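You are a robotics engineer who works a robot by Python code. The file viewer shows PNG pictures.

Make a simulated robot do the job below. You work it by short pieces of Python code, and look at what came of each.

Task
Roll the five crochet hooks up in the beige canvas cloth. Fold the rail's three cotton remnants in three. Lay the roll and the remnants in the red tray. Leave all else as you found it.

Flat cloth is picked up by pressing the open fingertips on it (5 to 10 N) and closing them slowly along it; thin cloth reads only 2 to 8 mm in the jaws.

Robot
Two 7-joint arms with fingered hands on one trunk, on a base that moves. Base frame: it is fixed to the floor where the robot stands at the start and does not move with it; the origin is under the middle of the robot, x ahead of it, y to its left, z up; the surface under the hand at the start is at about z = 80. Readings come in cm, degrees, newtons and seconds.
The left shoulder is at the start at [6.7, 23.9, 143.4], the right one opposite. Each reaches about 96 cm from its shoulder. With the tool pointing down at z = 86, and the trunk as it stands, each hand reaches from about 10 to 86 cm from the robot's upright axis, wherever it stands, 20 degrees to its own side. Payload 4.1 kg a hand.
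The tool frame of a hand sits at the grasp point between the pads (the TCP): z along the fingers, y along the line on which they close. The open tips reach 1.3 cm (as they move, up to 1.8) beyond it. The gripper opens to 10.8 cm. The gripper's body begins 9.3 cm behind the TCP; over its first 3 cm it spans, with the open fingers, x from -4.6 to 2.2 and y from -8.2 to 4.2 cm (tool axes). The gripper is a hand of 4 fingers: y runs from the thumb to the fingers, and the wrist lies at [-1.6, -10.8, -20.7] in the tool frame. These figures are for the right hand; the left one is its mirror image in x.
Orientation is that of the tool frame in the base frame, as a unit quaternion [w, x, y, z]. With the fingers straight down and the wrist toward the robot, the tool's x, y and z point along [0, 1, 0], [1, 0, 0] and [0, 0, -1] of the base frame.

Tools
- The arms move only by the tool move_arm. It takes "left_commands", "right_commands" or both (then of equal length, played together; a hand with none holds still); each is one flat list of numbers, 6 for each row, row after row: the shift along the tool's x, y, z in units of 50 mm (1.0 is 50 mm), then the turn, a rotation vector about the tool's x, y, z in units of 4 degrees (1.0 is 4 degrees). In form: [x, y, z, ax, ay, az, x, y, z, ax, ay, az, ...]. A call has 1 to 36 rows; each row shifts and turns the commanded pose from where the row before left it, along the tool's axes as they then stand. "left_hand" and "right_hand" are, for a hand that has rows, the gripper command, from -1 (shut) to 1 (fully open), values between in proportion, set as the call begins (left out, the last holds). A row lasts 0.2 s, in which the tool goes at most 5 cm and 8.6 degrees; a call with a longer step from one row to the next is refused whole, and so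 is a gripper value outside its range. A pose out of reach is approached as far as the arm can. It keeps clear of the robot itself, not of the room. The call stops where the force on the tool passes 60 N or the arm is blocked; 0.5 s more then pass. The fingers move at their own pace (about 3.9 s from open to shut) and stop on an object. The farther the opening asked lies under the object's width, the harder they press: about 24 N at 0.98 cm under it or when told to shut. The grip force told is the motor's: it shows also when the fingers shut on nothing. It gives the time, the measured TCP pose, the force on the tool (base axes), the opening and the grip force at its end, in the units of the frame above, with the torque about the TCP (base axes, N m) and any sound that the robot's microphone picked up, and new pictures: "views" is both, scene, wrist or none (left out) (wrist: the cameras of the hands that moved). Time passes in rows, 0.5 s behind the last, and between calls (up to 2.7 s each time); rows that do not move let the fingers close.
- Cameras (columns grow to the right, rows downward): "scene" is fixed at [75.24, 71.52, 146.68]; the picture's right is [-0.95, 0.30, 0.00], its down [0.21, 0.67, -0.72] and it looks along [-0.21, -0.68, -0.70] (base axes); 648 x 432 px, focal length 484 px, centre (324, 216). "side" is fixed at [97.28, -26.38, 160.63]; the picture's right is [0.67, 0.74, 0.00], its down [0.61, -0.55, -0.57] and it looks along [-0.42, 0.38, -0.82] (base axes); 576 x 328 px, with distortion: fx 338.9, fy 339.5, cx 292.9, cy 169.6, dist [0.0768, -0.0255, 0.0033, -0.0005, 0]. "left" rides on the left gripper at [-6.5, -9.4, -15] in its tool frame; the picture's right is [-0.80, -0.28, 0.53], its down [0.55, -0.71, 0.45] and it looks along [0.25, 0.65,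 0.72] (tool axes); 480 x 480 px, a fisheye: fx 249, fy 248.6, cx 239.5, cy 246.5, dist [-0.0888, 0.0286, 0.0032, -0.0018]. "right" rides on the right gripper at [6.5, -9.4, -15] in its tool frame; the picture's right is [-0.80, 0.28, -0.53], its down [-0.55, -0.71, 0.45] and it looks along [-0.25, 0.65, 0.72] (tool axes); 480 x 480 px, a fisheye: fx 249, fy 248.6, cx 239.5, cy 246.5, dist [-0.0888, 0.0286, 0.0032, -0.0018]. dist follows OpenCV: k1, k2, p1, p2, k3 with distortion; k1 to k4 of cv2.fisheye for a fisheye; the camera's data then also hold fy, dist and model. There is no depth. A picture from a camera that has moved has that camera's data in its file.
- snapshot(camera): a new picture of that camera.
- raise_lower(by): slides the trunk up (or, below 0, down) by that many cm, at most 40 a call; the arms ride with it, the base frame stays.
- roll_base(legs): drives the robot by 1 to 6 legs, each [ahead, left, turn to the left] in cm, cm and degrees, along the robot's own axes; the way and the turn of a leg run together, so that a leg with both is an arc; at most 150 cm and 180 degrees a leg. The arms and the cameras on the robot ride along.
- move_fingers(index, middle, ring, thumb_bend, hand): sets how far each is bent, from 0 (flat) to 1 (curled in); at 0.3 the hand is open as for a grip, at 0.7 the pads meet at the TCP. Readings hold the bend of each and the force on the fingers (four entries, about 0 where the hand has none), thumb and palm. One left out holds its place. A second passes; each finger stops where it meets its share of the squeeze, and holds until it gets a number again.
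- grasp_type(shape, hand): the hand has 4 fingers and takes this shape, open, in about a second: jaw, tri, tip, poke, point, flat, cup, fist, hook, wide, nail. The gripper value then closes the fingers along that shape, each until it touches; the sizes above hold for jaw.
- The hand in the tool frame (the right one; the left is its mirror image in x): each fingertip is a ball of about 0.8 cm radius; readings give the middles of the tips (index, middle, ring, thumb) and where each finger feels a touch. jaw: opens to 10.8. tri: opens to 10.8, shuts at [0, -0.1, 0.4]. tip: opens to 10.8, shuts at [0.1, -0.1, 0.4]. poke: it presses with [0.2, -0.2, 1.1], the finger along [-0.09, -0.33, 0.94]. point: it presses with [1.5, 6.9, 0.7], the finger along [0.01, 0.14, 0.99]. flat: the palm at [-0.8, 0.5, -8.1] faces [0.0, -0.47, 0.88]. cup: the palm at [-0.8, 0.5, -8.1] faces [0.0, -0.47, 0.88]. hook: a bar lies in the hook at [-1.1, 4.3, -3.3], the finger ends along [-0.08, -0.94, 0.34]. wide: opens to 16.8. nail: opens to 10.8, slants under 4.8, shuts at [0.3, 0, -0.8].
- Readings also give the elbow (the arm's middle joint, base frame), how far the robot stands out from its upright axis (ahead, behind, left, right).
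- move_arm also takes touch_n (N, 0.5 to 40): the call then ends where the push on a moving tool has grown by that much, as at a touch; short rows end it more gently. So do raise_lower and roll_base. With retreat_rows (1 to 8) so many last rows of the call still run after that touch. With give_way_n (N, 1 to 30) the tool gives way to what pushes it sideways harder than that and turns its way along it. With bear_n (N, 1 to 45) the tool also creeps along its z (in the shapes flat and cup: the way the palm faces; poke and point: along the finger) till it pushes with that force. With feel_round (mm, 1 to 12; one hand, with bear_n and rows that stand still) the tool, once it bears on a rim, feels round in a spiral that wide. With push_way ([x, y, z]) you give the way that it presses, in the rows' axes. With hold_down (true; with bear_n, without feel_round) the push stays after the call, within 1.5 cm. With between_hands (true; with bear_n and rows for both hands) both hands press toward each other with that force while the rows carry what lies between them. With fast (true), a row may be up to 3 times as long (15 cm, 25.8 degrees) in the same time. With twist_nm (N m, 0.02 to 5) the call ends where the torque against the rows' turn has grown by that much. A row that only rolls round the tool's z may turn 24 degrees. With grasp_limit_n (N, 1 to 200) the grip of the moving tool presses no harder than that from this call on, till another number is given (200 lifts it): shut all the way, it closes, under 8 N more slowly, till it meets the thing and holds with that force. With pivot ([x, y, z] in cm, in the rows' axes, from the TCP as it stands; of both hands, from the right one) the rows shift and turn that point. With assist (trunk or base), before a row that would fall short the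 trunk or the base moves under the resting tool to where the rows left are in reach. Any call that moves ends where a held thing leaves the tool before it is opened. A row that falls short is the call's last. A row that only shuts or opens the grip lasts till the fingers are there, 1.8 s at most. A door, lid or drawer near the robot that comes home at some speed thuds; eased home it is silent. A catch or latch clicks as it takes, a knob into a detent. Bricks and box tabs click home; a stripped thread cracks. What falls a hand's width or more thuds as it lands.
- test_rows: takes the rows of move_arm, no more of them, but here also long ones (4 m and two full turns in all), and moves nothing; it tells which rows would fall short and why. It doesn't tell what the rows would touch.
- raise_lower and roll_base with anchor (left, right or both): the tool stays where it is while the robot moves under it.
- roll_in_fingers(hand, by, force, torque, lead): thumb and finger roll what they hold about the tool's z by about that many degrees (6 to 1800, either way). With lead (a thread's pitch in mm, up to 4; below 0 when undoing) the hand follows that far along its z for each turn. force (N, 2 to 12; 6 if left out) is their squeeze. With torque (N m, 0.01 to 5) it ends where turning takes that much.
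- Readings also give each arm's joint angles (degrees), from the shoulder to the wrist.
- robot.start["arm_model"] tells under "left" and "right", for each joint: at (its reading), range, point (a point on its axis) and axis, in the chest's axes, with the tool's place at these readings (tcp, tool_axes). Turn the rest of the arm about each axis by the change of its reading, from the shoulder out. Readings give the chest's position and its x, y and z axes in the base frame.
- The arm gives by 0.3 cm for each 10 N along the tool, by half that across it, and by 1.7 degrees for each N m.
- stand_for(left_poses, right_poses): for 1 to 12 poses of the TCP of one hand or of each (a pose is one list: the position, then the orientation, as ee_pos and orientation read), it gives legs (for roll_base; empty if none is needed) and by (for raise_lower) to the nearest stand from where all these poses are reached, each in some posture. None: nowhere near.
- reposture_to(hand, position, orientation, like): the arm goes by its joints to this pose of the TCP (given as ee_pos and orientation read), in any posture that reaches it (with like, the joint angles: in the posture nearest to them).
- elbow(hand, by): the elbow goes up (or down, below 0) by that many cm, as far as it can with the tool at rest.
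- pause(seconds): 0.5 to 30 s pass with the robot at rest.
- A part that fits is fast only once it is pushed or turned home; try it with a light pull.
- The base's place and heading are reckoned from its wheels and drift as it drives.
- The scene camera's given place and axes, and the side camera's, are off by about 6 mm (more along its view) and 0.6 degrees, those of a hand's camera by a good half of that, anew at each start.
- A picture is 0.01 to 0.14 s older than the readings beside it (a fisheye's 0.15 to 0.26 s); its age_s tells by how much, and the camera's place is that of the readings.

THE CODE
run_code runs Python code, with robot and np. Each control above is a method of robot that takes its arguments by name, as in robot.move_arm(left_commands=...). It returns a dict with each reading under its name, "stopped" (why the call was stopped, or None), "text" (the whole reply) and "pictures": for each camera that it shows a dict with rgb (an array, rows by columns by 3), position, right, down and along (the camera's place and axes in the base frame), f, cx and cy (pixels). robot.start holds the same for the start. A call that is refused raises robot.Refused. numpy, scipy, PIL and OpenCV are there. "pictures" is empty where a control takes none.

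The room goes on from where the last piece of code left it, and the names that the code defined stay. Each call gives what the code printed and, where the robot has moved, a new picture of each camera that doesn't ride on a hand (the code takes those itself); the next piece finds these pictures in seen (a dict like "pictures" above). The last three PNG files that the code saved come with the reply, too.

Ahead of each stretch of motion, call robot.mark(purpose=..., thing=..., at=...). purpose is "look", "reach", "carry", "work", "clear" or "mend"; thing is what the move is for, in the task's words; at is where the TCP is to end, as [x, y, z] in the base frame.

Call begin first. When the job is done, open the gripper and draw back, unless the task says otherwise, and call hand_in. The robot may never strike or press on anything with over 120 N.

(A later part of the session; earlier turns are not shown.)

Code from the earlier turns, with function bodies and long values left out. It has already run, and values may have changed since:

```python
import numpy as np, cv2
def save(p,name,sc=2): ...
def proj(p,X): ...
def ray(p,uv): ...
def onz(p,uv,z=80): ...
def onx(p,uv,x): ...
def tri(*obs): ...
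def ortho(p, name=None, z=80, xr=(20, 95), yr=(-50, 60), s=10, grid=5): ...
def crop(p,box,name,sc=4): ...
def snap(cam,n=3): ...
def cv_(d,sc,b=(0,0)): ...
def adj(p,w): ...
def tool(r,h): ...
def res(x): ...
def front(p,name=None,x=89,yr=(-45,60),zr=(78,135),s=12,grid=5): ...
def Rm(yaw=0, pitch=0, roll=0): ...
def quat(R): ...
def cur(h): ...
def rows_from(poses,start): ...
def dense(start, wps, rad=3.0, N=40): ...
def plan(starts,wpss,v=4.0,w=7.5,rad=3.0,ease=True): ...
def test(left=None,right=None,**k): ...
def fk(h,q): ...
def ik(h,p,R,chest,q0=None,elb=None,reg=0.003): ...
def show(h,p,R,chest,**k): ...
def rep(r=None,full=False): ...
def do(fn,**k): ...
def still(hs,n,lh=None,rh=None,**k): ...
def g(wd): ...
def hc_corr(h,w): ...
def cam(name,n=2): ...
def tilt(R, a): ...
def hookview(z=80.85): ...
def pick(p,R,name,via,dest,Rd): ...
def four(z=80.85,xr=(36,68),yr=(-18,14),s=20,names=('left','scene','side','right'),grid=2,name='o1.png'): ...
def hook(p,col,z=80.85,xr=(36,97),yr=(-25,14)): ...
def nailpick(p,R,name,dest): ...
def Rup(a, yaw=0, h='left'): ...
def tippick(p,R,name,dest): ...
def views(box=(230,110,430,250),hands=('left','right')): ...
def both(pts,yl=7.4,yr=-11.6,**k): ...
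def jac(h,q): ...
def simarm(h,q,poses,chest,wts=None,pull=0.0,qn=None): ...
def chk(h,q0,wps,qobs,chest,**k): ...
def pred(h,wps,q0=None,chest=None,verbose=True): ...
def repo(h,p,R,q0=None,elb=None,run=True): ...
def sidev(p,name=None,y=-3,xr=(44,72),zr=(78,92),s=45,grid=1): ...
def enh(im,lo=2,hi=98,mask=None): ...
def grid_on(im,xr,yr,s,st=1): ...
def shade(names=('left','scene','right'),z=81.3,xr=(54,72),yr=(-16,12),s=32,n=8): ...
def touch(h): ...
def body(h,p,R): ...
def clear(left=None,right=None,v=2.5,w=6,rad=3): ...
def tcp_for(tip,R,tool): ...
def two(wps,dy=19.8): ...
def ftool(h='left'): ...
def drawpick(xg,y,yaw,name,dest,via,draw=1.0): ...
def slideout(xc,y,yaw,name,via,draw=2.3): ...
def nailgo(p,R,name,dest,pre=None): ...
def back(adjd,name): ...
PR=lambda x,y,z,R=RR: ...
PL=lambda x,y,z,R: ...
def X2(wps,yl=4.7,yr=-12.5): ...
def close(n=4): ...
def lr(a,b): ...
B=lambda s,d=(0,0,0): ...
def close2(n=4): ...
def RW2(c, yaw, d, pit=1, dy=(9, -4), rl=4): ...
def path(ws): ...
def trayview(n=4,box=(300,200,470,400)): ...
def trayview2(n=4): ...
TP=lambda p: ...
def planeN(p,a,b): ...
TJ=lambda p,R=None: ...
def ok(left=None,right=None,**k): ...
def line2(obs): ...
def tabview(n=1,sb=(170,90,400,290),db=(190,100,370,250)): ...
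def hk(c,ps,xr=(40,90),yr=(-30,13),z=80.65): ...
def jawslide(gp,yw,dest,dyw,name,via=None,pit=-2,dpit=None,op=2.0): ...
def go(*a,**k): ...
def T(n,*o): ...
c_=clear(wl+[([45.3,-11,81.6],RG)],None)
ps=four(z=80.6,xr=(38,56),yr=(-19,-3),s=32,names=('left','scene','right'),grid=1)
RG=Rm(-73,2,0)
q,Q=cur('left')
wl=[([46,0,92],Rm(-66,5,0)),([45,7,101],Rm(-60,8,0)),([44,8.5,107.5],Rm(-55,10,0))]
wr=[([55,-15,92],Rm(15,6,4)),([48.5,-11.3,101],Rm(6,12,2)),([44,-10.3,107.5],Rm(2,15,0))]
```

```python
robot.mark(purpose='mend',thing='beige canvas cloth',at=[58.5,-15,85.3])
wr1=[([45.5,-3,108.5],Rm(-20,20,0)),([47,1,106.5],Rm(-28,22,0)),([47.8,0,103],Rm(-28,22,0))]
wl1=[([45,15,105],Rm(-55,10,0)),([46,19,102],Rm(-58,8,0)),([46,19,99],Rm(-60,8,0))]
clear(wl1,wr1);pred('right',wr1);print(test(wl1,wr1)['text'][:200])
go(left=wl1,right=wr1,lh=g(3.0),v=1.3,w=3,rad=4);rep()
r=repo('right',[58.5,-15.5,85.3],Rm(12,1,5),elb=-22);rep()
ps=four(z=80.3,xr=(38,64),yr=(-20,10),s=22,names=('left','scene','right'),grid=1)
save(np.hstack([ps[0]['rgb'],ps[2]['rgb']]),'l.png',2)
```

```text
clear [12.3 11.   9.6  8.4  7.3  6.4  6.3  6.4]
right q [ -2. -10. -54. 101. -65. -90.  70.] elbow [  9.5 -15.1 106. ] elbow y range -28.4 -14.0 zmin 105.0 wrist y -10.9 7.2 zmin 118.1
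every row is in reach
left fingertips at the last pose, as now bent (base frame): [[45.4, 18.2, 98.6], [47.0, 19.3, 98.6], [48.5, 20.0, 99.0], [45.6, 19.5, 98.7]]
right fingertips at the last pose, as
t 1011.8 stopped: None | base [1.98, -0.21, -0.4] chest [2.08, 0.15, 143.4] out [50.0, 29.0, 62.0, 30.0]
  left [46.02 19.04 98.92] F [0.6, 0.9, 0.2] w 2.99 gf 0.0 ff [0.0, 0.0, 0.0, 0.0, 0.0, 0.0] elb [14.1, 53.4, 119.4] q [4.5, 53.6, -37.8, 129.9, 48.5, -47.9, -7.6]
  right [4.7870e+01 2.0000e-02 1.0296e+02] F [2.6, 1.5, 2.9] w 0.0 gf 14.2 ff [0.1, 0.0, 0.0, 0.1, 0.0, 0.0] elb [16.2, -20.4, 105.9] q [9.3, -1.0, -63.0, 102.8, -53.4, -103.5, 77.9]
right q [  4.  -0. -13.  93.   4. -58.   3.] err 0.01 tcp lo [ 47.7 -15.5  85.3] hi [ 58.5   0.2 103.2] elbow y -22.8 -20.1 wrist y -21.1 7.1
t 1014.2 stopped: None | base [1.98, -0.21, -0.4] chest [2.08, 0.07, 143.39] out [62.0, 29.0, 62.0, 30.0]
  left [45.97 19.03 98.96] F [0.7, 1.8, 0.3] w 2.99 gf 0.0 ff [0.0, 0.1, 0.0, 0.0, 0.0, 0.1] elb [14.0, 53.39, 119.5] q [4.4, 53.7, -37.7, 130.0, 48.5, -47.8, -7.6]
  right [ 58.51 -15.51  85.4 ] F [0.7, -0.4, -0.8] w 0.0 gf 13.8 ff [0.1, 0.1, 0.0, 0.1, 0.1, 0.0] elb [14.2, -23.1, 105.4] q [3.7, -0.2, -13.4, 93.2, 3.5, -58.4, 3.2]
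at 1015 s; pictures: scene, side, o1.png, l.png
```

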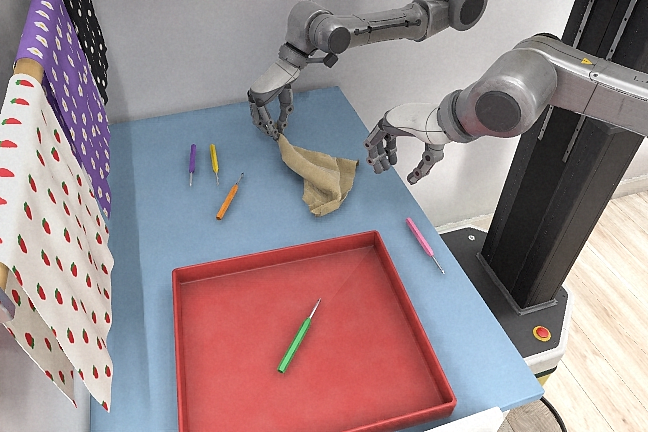

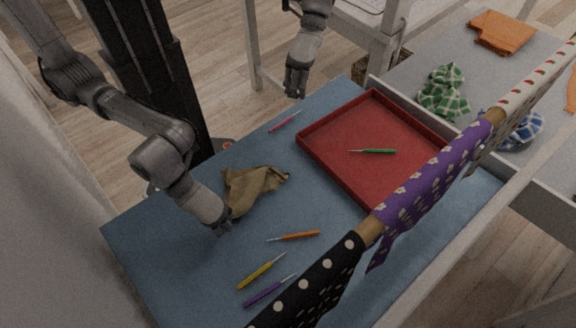

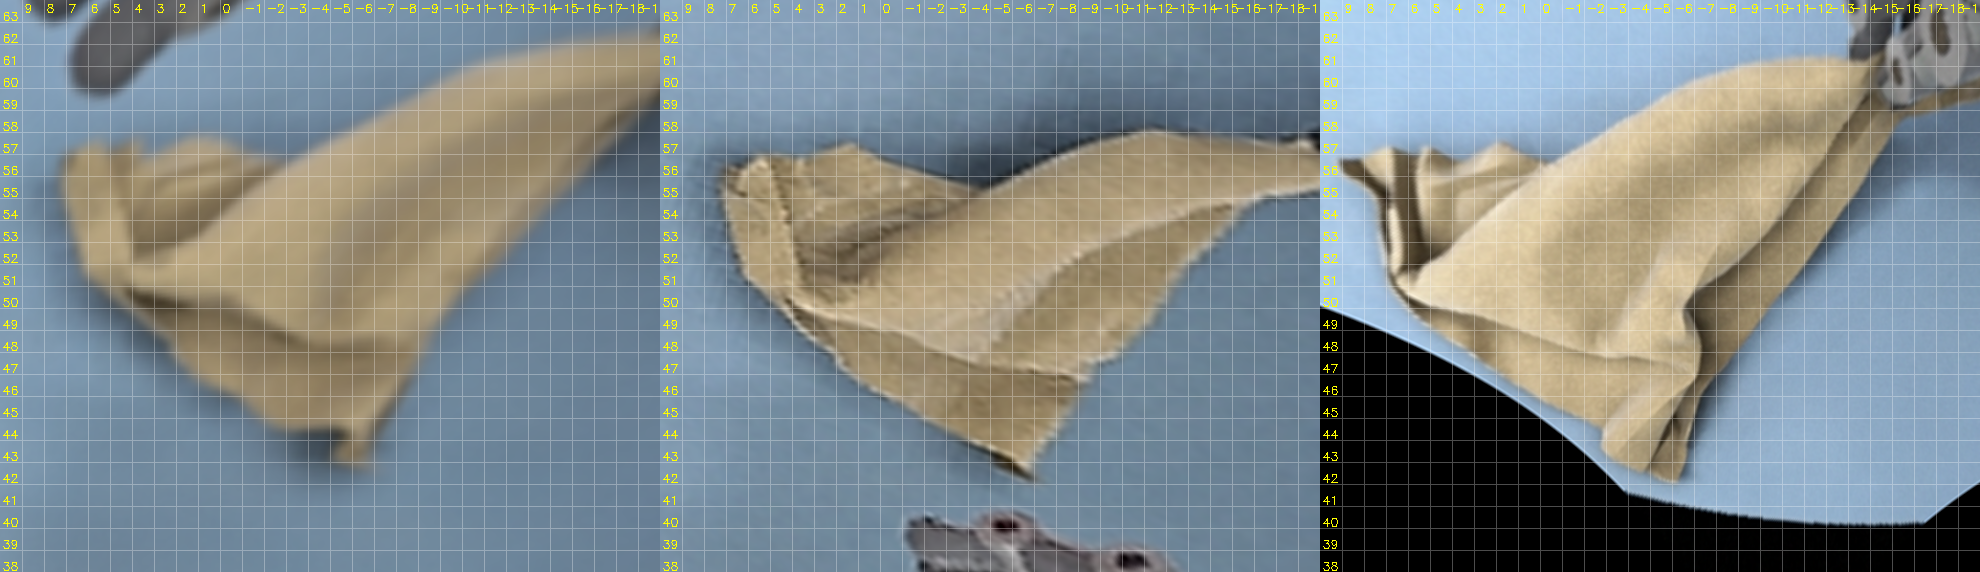

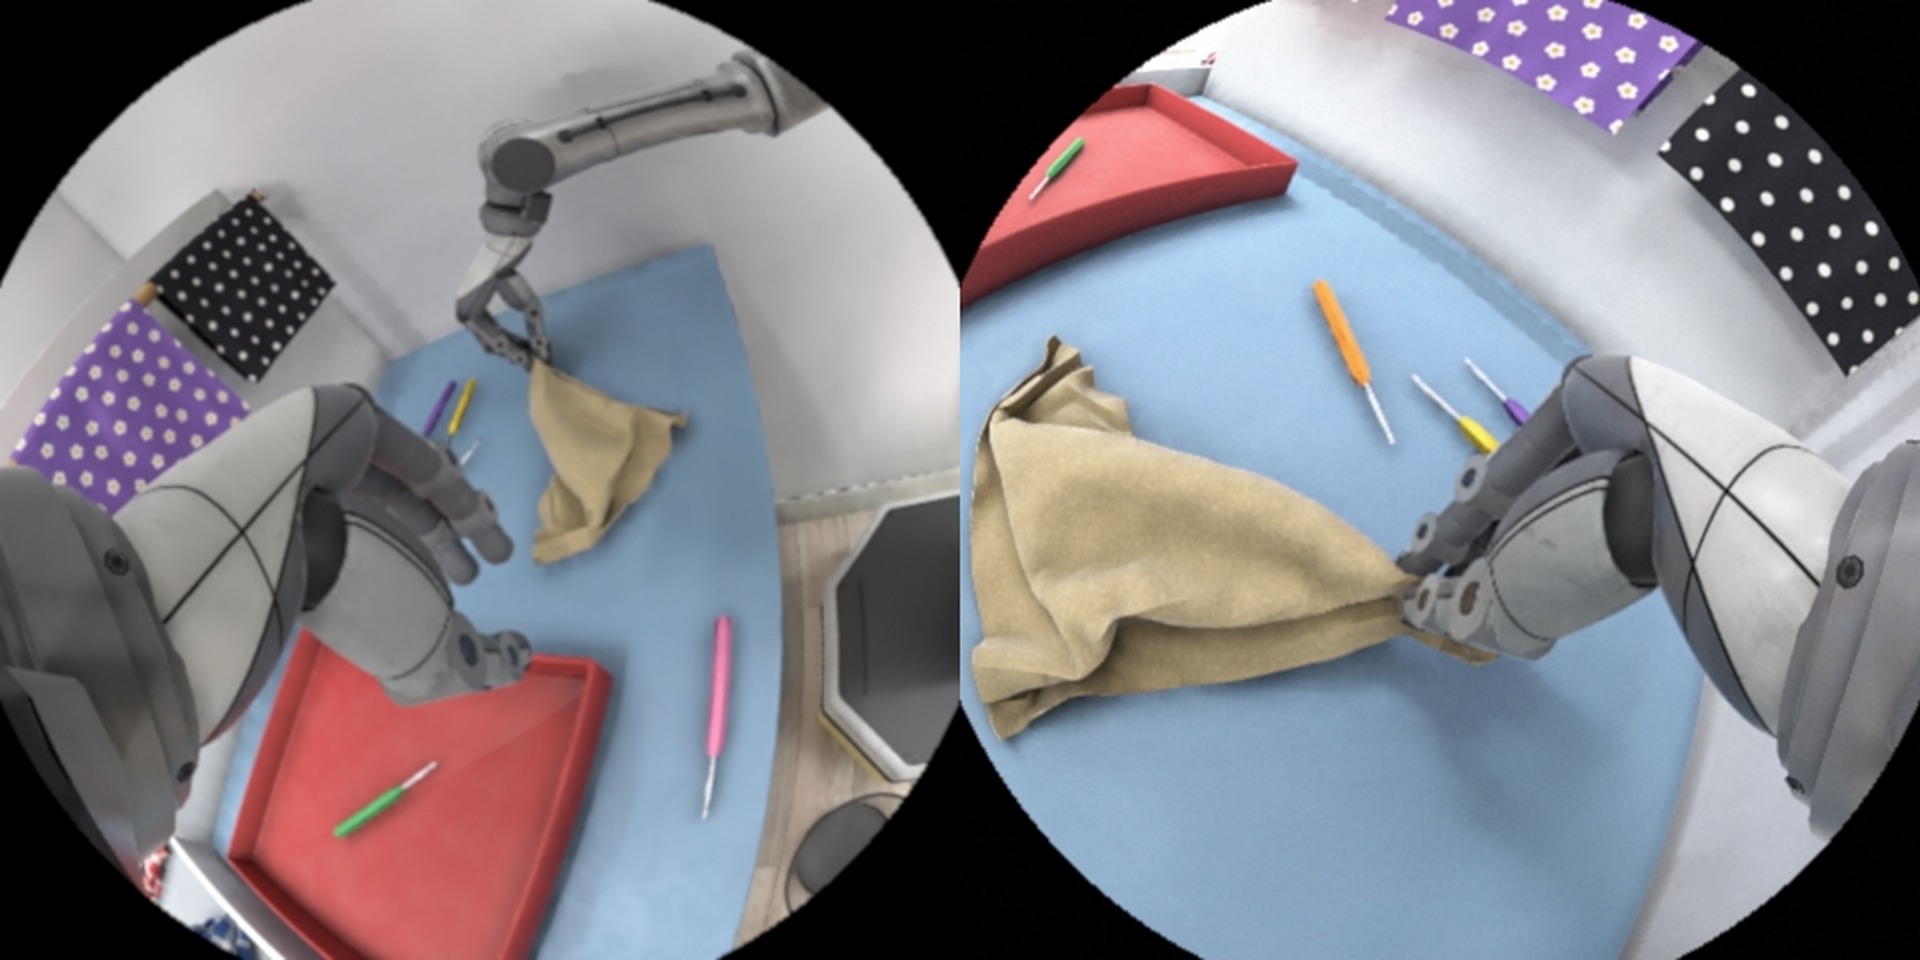

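```python
RG=Rm(-70,2,0);wl=[([45.6,4,91],Rm(-66,4,0)),([45.2,-4.6,84.6],RG),([45.2,-5.0,81.7],RG)]
c_=clear(wl,None);assert c_>2
robot.mark(purpose='mend',thing='second corner of the beige canvas cloth',at=[45.2,-5.0,81.6])
go(left=wl,v=2.6,w=5,rad=1.5)
still(['left'],2,bear_n=5.5)
still(['left'],1,lh=-1,grasp_limit_n=7,bear_n=5.5);rep(full=True)
q,Q=cur('left')
wl=[(q+[0.3,-0.2,1.5],Q),([46.5,-3.5,87],Q)];wr=[([57.6,-15,85.6],Rm(12,1,5)),([55.5,-14.6,87.5],Rm(10,3,5))]
clear(wl,wr)
go(left=wl,right=wr,lh=-1,rh=-1,grasp_limit_n=18,v=0.9,rad=1,ease=False);rep(full=True)
pl,pr,sd,Sx=tabview(2,sb=(240,80,440,280),db=(170,100,350,260))
```

```text
clear [23.9 21.6 19.4 17.2 15.  12.9 10.9  9.1  7.7  6.7  6.   5.3  6.   6.6]
   > left_touch: [-, -, -, [-0.22, -2.74, 1.23]]
t 1022.3 stopped: None | base [1.98, -0.21, -0.4] chest [2.08, -0.1, 143.37] out [62.0, 29.0, 40.0, 30.0]
  left [45.33 -5.07 81.47] F [1.1, -0.4, 5.7] w 0.0 gf 7.3 ff [0.1, 0.1, 0.0, 0.0, 0.1, 0.0] elb [20.7, 31.8, 107.6] q [14.7, 16.9, -59.8, 94.1, 27.1, -47.7, -10.6]
     tips [[44.55, -5.68, 80.95], [46.38, -5.09, 81.05], [47.87, -4.18, 81.45], [45.02, -4.17, 81.11]] tool [[-0.94, 0.29, 0.53], [0.98, 0.36, 0.44], [2.69, 0.02, 0.04], [0.01, -0.96, 0.33]] [0.7, 0.71, 0.72, 0.7]
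  right [ 58.47 -15.55  85.35] F [-1.1, 0.9, -1.4] w 0.0 gf 13.8 ff [0.0, 0.0, 0.0, 0.0, 0.0, 0.1] elb [14.2, -23.1, 105.4] q [3.7, -0.3, -13.5, 93.2, 3.3, -58.4, 3.4]
     tips [[58.54, -14.59, 84.91], [58.85, -16.34, 84.85], [59.13, -18.18, 85.04], [57.5, -15.57, 85.0]] tool [[0.88, 0.26, 0.52], [-0.89, 0.2, 0.43], [-2.73, 0.09, 0.08], [0.15, -0.96, 0.35]] [0.7, 0.71, 0.71, 0.7]
clear [5.7 5.  4.7 4.7]
t 1024.4 stopped: None | base [1.98, -0.21, -0.4] chest [2.1, -0.11, 143.42] out [58.0, 29.0, 42.0, 34.0]
  left [46.46 -3.46 86.79] F [0.4, -0.3, -0.8] w 0.0 gf 18.3 ff [0.0, 0.0, 0.0, 0.1, 0.0, 0.0] elb [22.0, 34.1, 108.7] q [16.5, 20.6, -57.7, 103.3, 29.3, -54.7, -8.1]
     tips [[45.45, -4.05, 86.41], [47.41, -3.32, 86.49], [49.0, -2.56, 86.76], [46.04, -2.72, 86.37]] tool [[-1.15, 0.2, 0.38], [0.94, 0.18, 0.31], [2.69, 0.02, 0.04], [-0.15, -0.85, 0.39]] [0.7, 0.71, 0.72, 0.7]
  right [ 55.53 -14.59  87.57] F [0.9, -1.3, -3.2] w 0.0 gf 18.0 ff [0.1, 0.1, 0.0, 0.1, 0.0, 0.0] elb [11.4, -28.0, 105.3] q [-0.2, 7.8, -24.3, 101.5, 0.3, -58.1, 18.8]
     tips [[55.4, -13.33, 87.36], [55.88, -15.51, 87.06], [56.09, -17.24, 87.24], [54.64, -14.6, 87.26]] tool [[1.24, 0.07, 0.33], [-1.01, 0.16, 0.42], [-2.73, 0.09, 0.08], [0.11, -0.89, 0.28]] [0.7, 0.71, 0.71, 0.7]
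at 1025 s; pictures: scene, side, l.png, c2.png, c1.png
```

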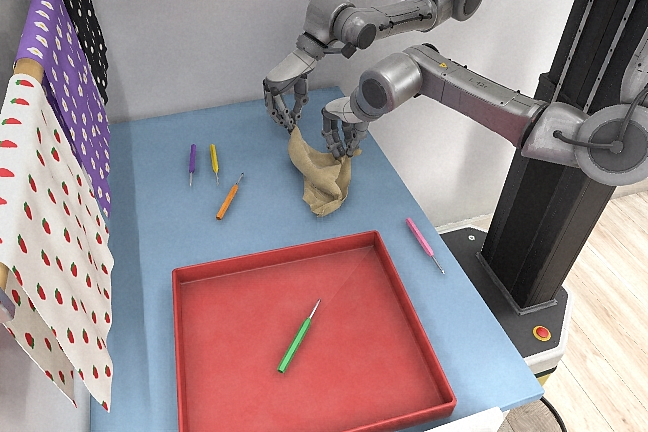

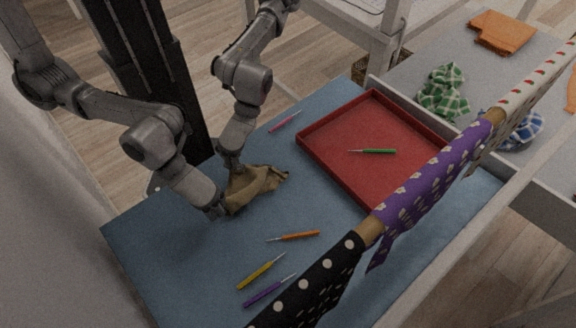

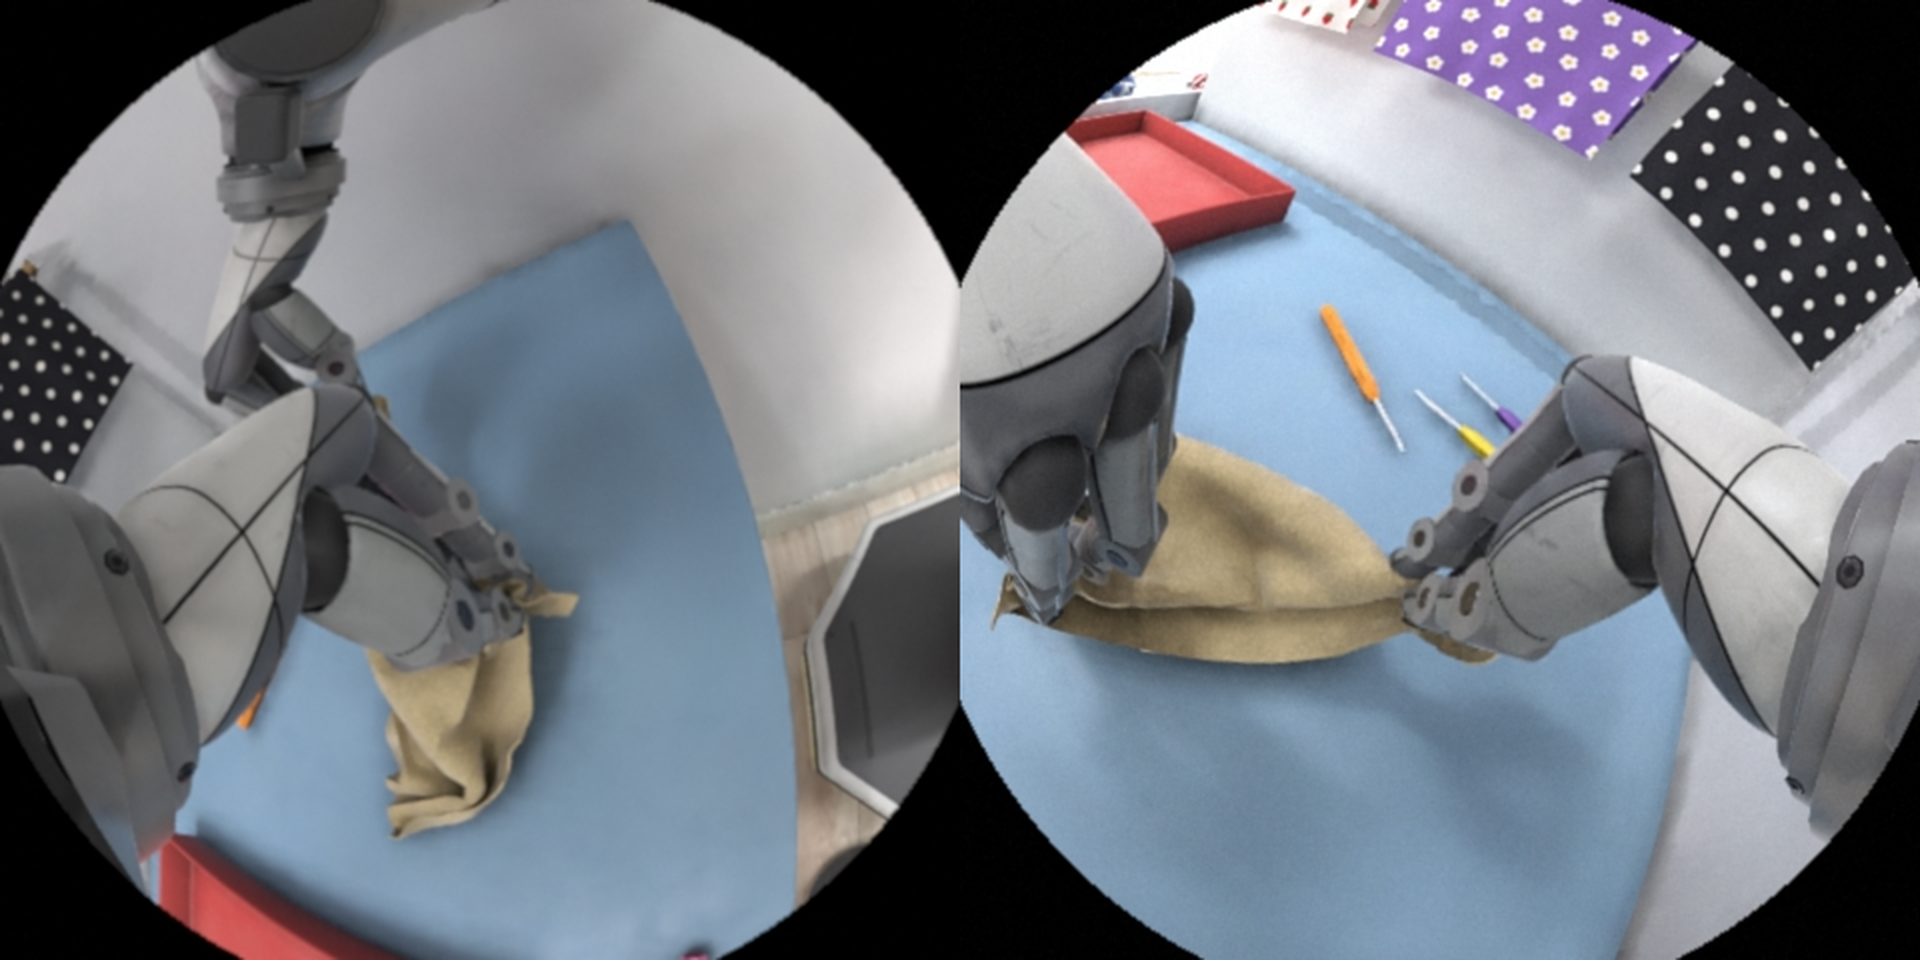

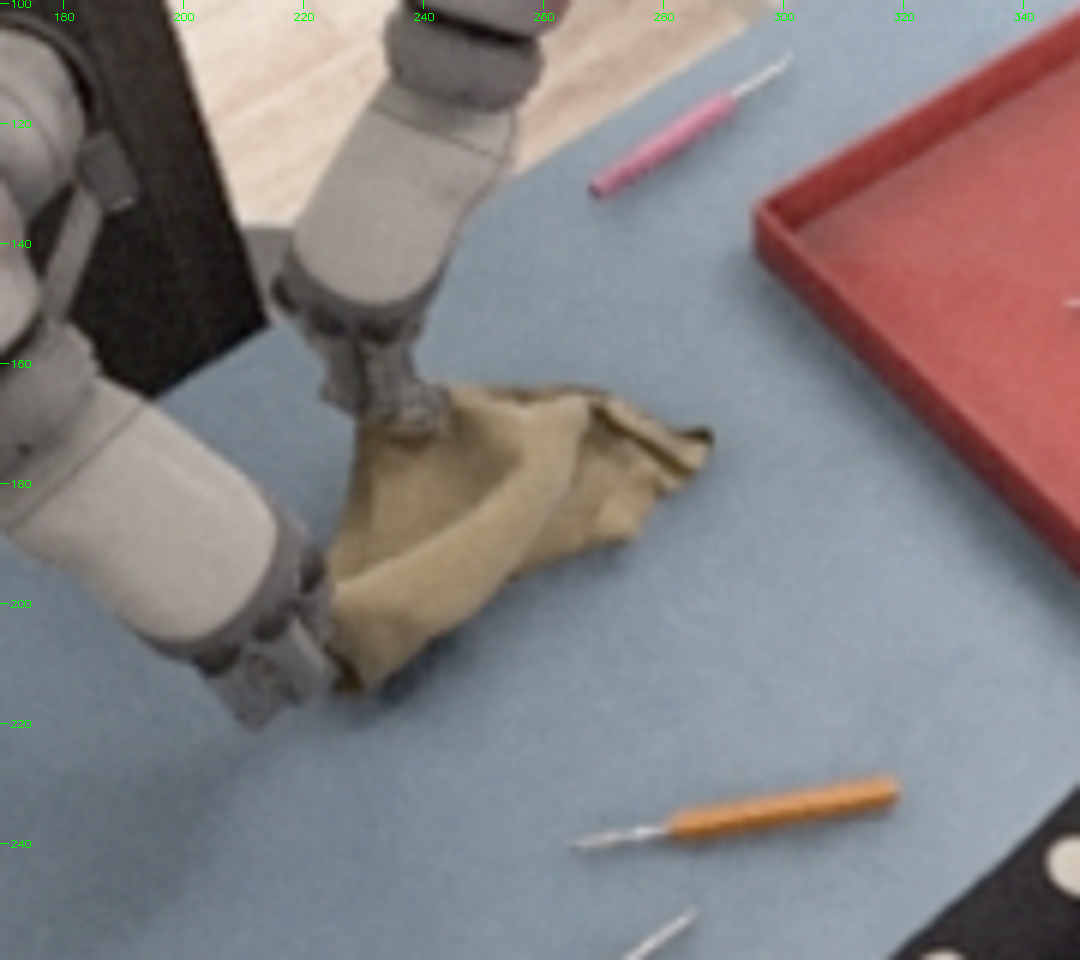

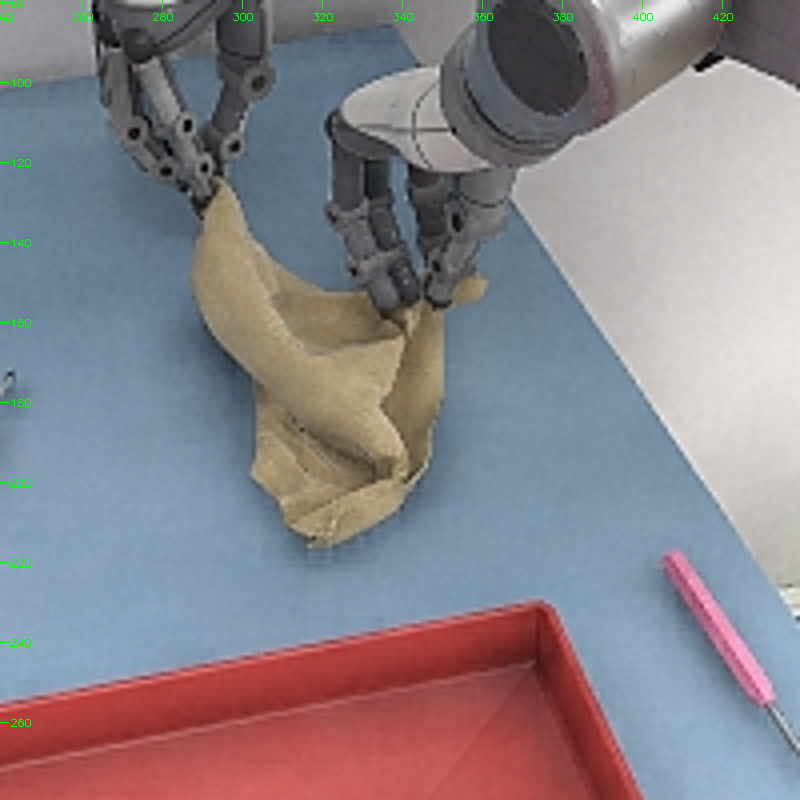

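```python
wl=[([46,1.5,93],Rm(-66,5,0)),([45,5.3,101],Rm(-62,8,0)),([44,6.6,107.5],Rm(-60,10,0))]
wr=[([52,-12,93],Rm(6,7,4)),([47.5,-9.6,101],Rm(1,12,2)),([44,-8.7,107.5],Rm(-3,15,2))]
clear(wl,wr);pred('right',wr);print(test(wl,wr)['text'][:100])
print([np.linalg.norm(np.array(a[0])-b[0]).round(1) for a,b in zip(wl,wr)])
robot.mark(purpose='mend',thing='beige canvas cloth',at=[44,6.6,107.5])
go(left=wl,right=wr,v=1.5,w=4,rad=4,hold=2);rep()
pl,pr,sd,Sx=tabview(1,sb=(280,20,480,260),db=(150,40,330,200))
```

```text
clear [5.2 5.7 6.3 6.9 7.5 7.7 8.1 8.4 8.8 9.1 9.3]
right q [-17.  -7. -42. 133. -39. -76.  24.] elbow [  0.8 -16.7 106.6] elbow y range -27.4 -16.7 zmin 105.1 wrist y -19.3 -10.1 zmin 108.5
every row is in reach
left fingertips at the last pose, as now bent (base frame): [[43.2, 5.8, 107.2
[np.float64(14.8), np.float64(15.1), np.float64(15.3)]
t 1029.3 stopped: None | base [1.98, -0.21, -0.4] chest [2.05, -0.02, 143.37] out [48.0, 29.0, 53.0, 38.0]
  left [ 44.03   6.69 107.51] F [1.1, 0.5, 0.3] w 0.0 gf 17.8 ff [0.1, 0.0, 0.0, 0.0, 0.0, 0.0] elb [19.2, 45.0, 113.0] q [12.0, 37.5, -42.5, 141.5, 33.3, -69.9, 8.4]
  right [ 44.02  -8.52 107.44] F [1.4, -2.7, -1.6] w 0.0 gf 18.2 ff [0.0, 0.0, 0.1, 0.0, 0.1, 0.0] elb [9.5, -30.3, 105.5] q [-1.3, 13.2, -54.4, 134.8, -35.6, -90.5, 49.2]
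at 1030 s; pictures: scene, side, l.png, c2.png, c1.png
```

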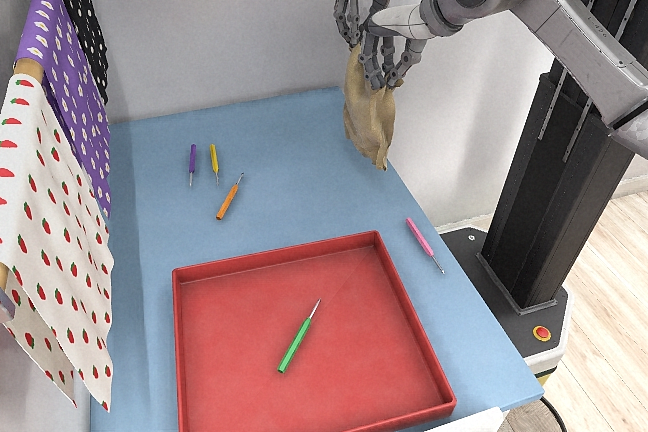

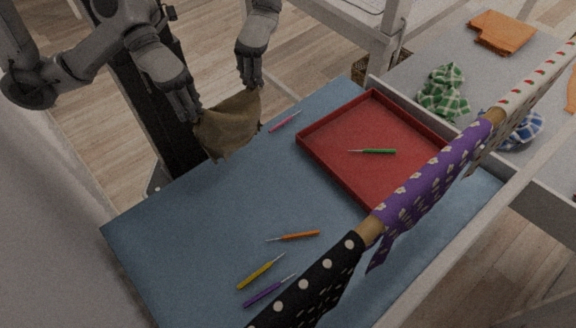

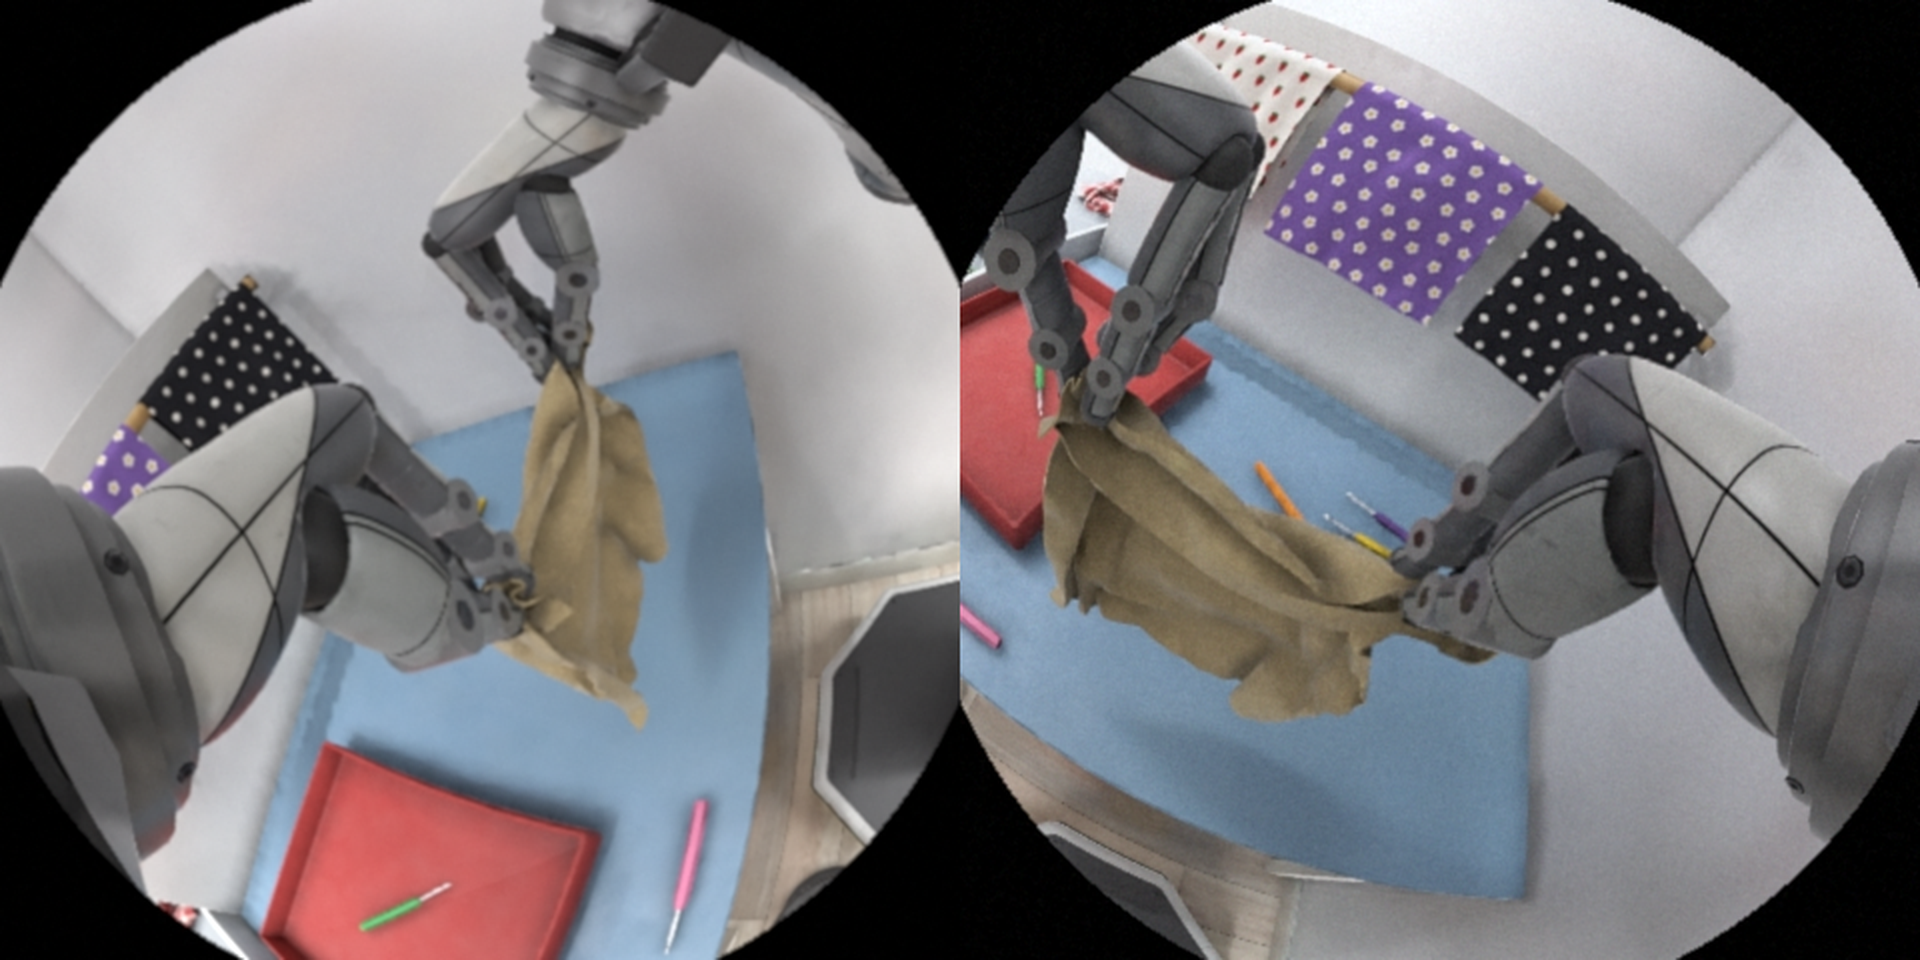

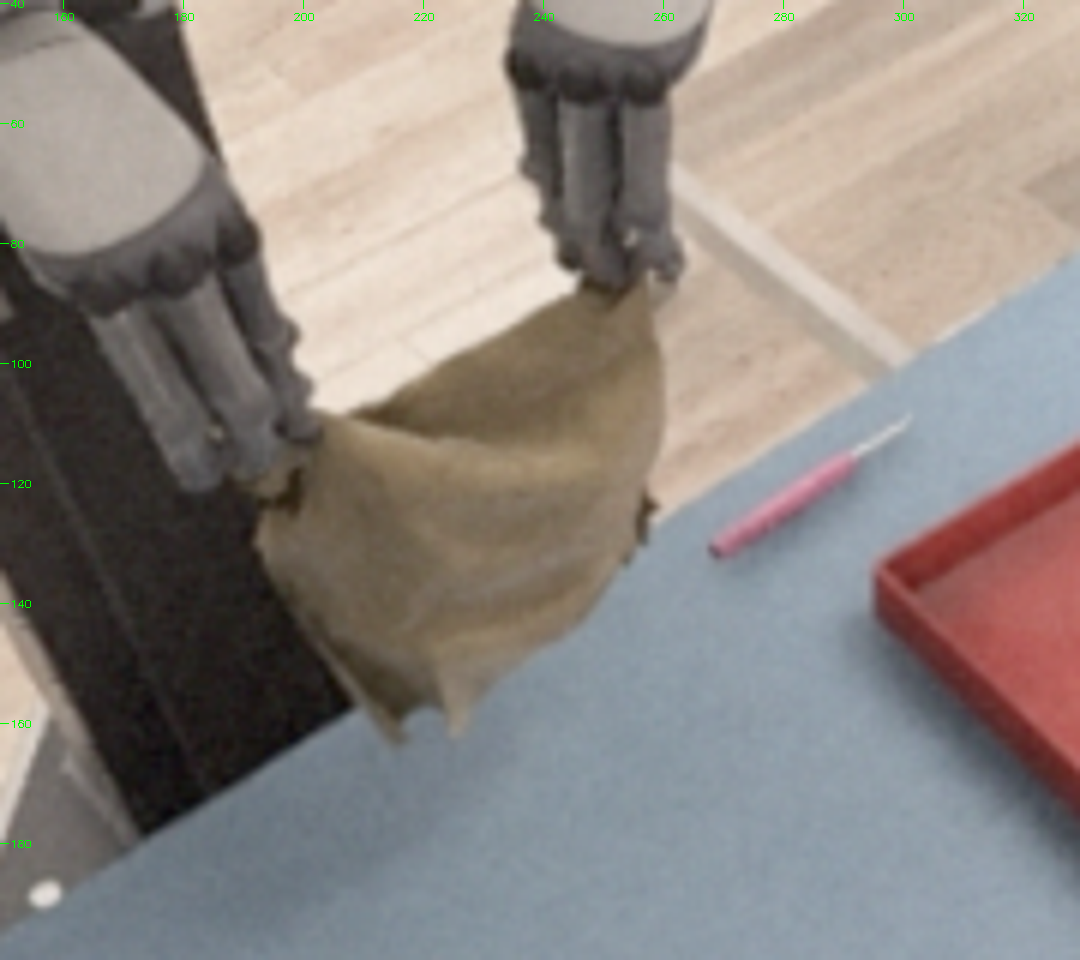

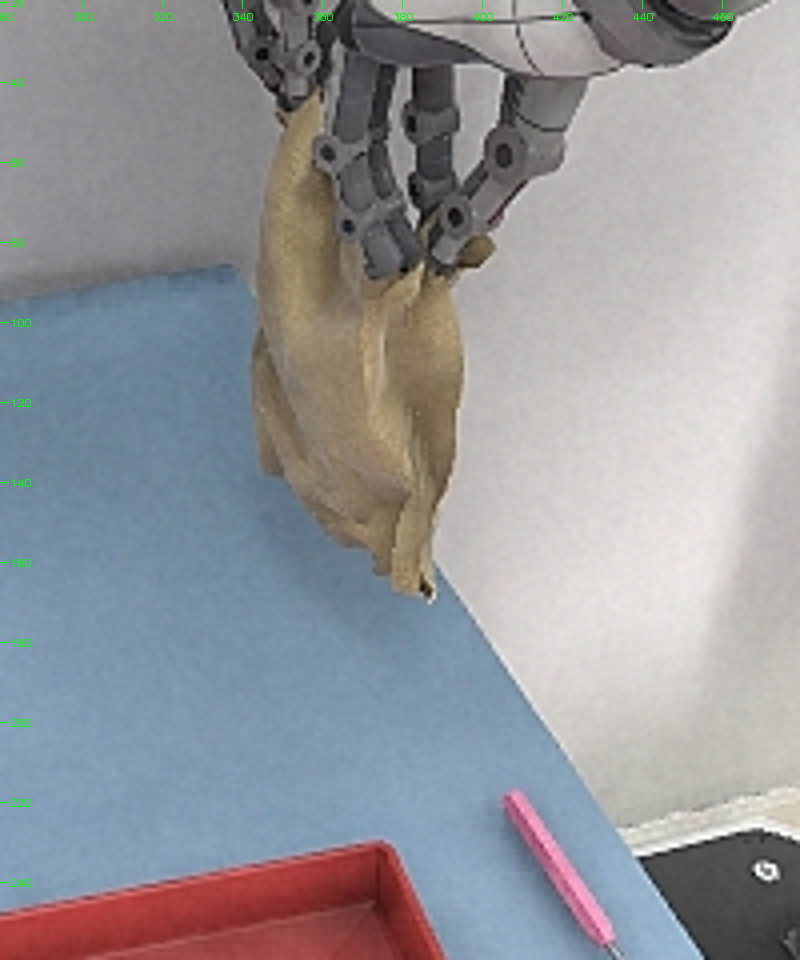

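```python
pl=cam('left',3);pr=cam('right',4);sd=cam('side',6);Sx=cam('scene',3)
crop(pl,(230,170,350,380),'l.png',6)
q=dict(pr);q['rgb']=np.clip((pr['rgb']/255.)**0.75*320,0,255).astype(np.uint8);crop(q,(25,180,280,375),'c2.png',6)
print(tri((pl,(320,362)),(pr,(48,300)),(Sx,(387,169))),tri((pl,(330,280)),(pr,(137,350))),tri((pr,(200,355)),(sd,(217,163))),tri((pr,(140,355)),(sd,(226,162))))
```

```text
(array([43.07,  8.4 , 89.82]), [0.31, 0.18, 0.22]) (array([44.11, -5.22, 88.2 ]), [0.17, 0.17]) (array([ 46.61, -10.34,  92.45]), [2.34, 2.34]) (array([44.7 , -5.44, 86.56]), [0.69, 0.69])
at 1031 s; pictures: l.png, c2.png
```

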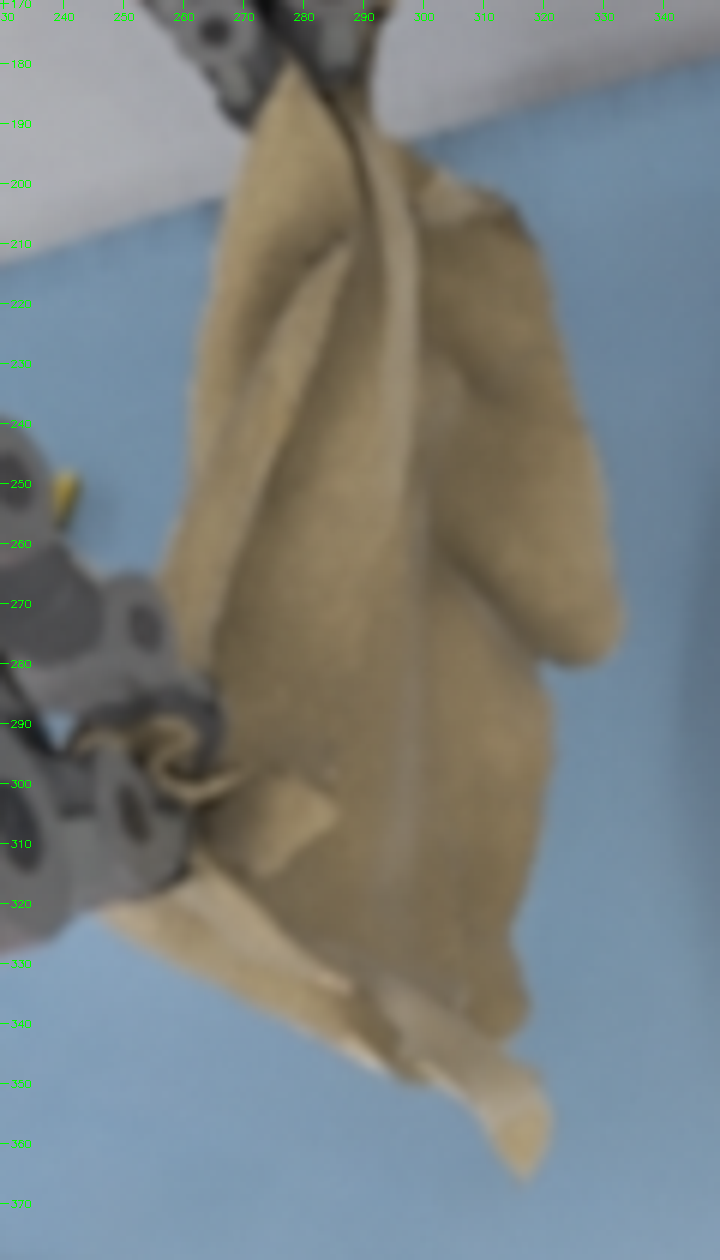

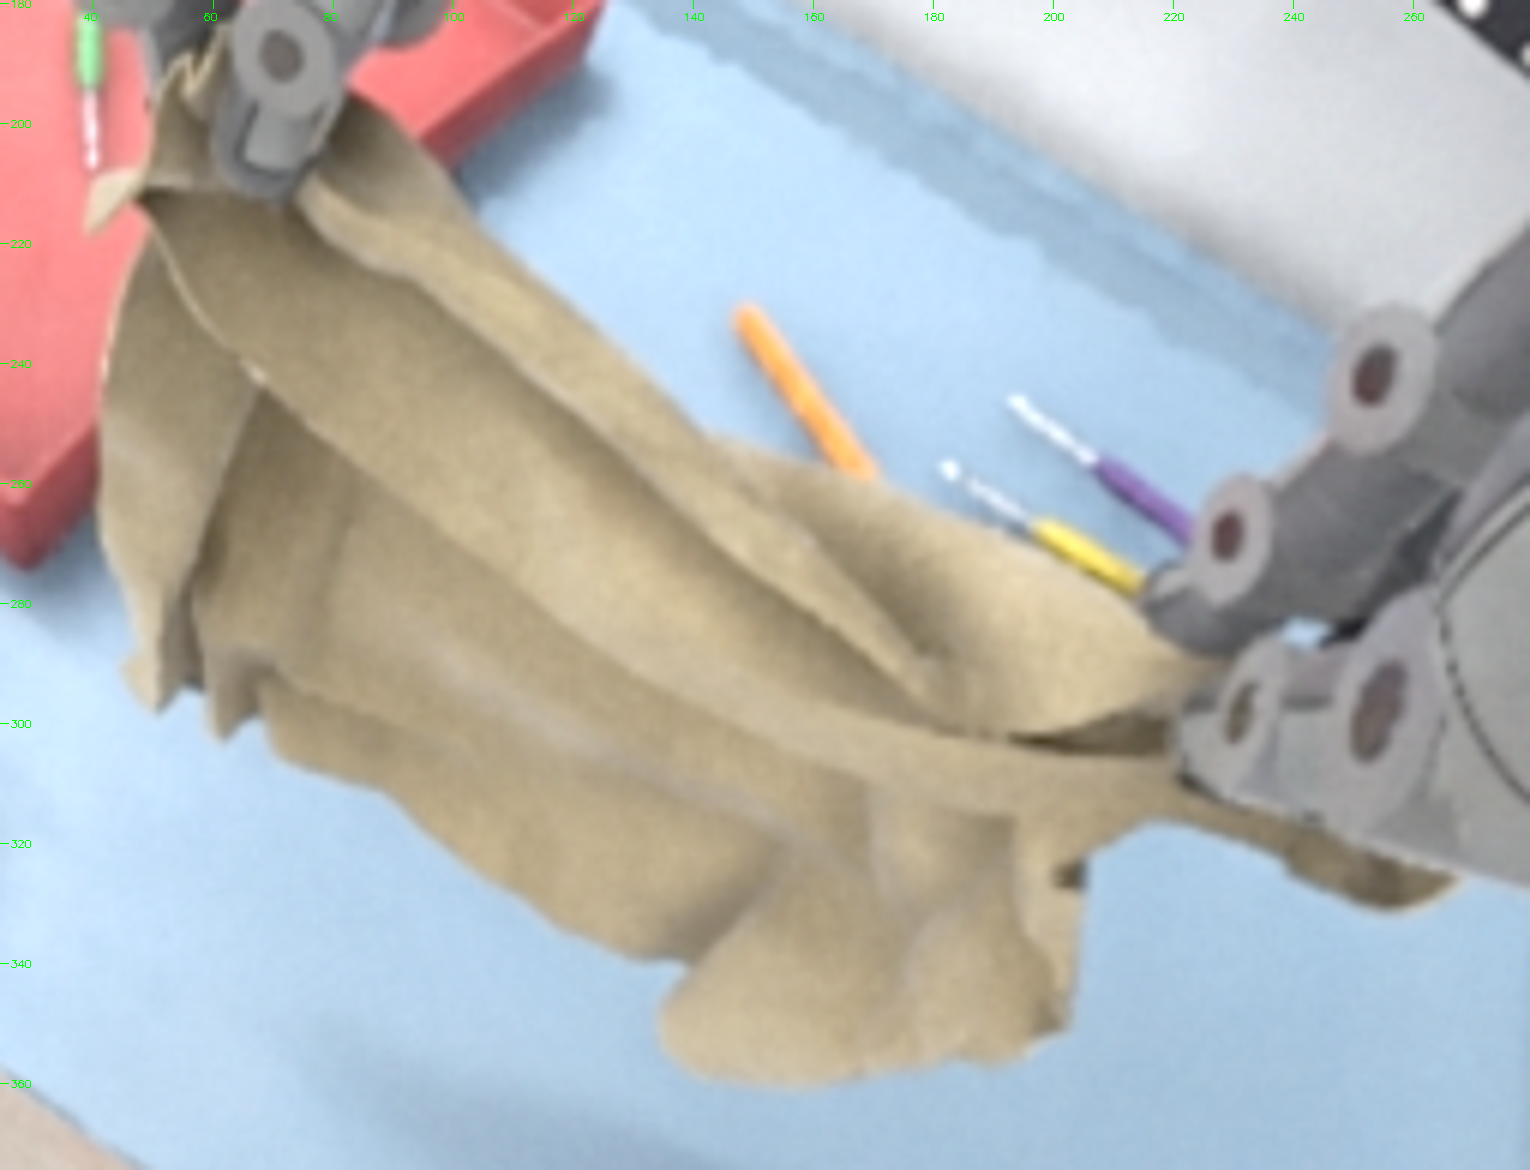

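```python
wl=[([43,6.6,101],Rm(-60,9,0)),([46,6.7,96],Rm(-60,8,0)),([54,6.8,87.5],Rm(-58,6,0)),([60,7.0,83.4],Rm(-56,4,0)),([62.5,7.0,82.8],Rm(-56,3,0))]
for yr in(-3,-10):
    wr=[([43,-8.7,101],Rm(yr,14,0)),([46,-8.8,96],Rm(yr,12,0)),([54,-8.9,87.5],Rm(yr,9,0)),([60,-9.0,83.4],Rm(yr,7,0)),([62.5,-9.0,82.8],Rm(yr,6,0))]
    clear(wl,wr);pred('right',wr);print(test(wl,wr)['text'][:100])
```

```text
clear [9.1 9.  9.  8.9 9.  9.  9.  9.  9.  9.  9.1 9.  8.8 8.6 8.6]
right q [ 16.  11. -46.  76. -19. -54.  64.] elbow [ 22.1 -28.6 107.6] elbow y range -32.6 -28.6 zmin 105.6 wrist y -9.9 -9.5 zmin 102.3
every row is in reach
left fingertips at the last pose, as now bent (base frame): [[61.8, 6.0, 82.5]
clear [9.1 8.9 8.6 8.4 8.4 8.3 8.2 8.2 8.1 8.  7.9 7.7 7.6 7.5 7.4]
right q [ 16.   8. -45.  74. -23. -58.  70.] elbow [ 21.9 -26.8 107.3] elbow y range -30.3 -26.8 zmin 105.5 wrist y -9.3 -7.7 zmin 102.3
every row is in reach
left fingertips at the last pose, as now bent (base frame): [[61.8, 6.0, 82.5]
at 1031 s; pictures: scene, side
```

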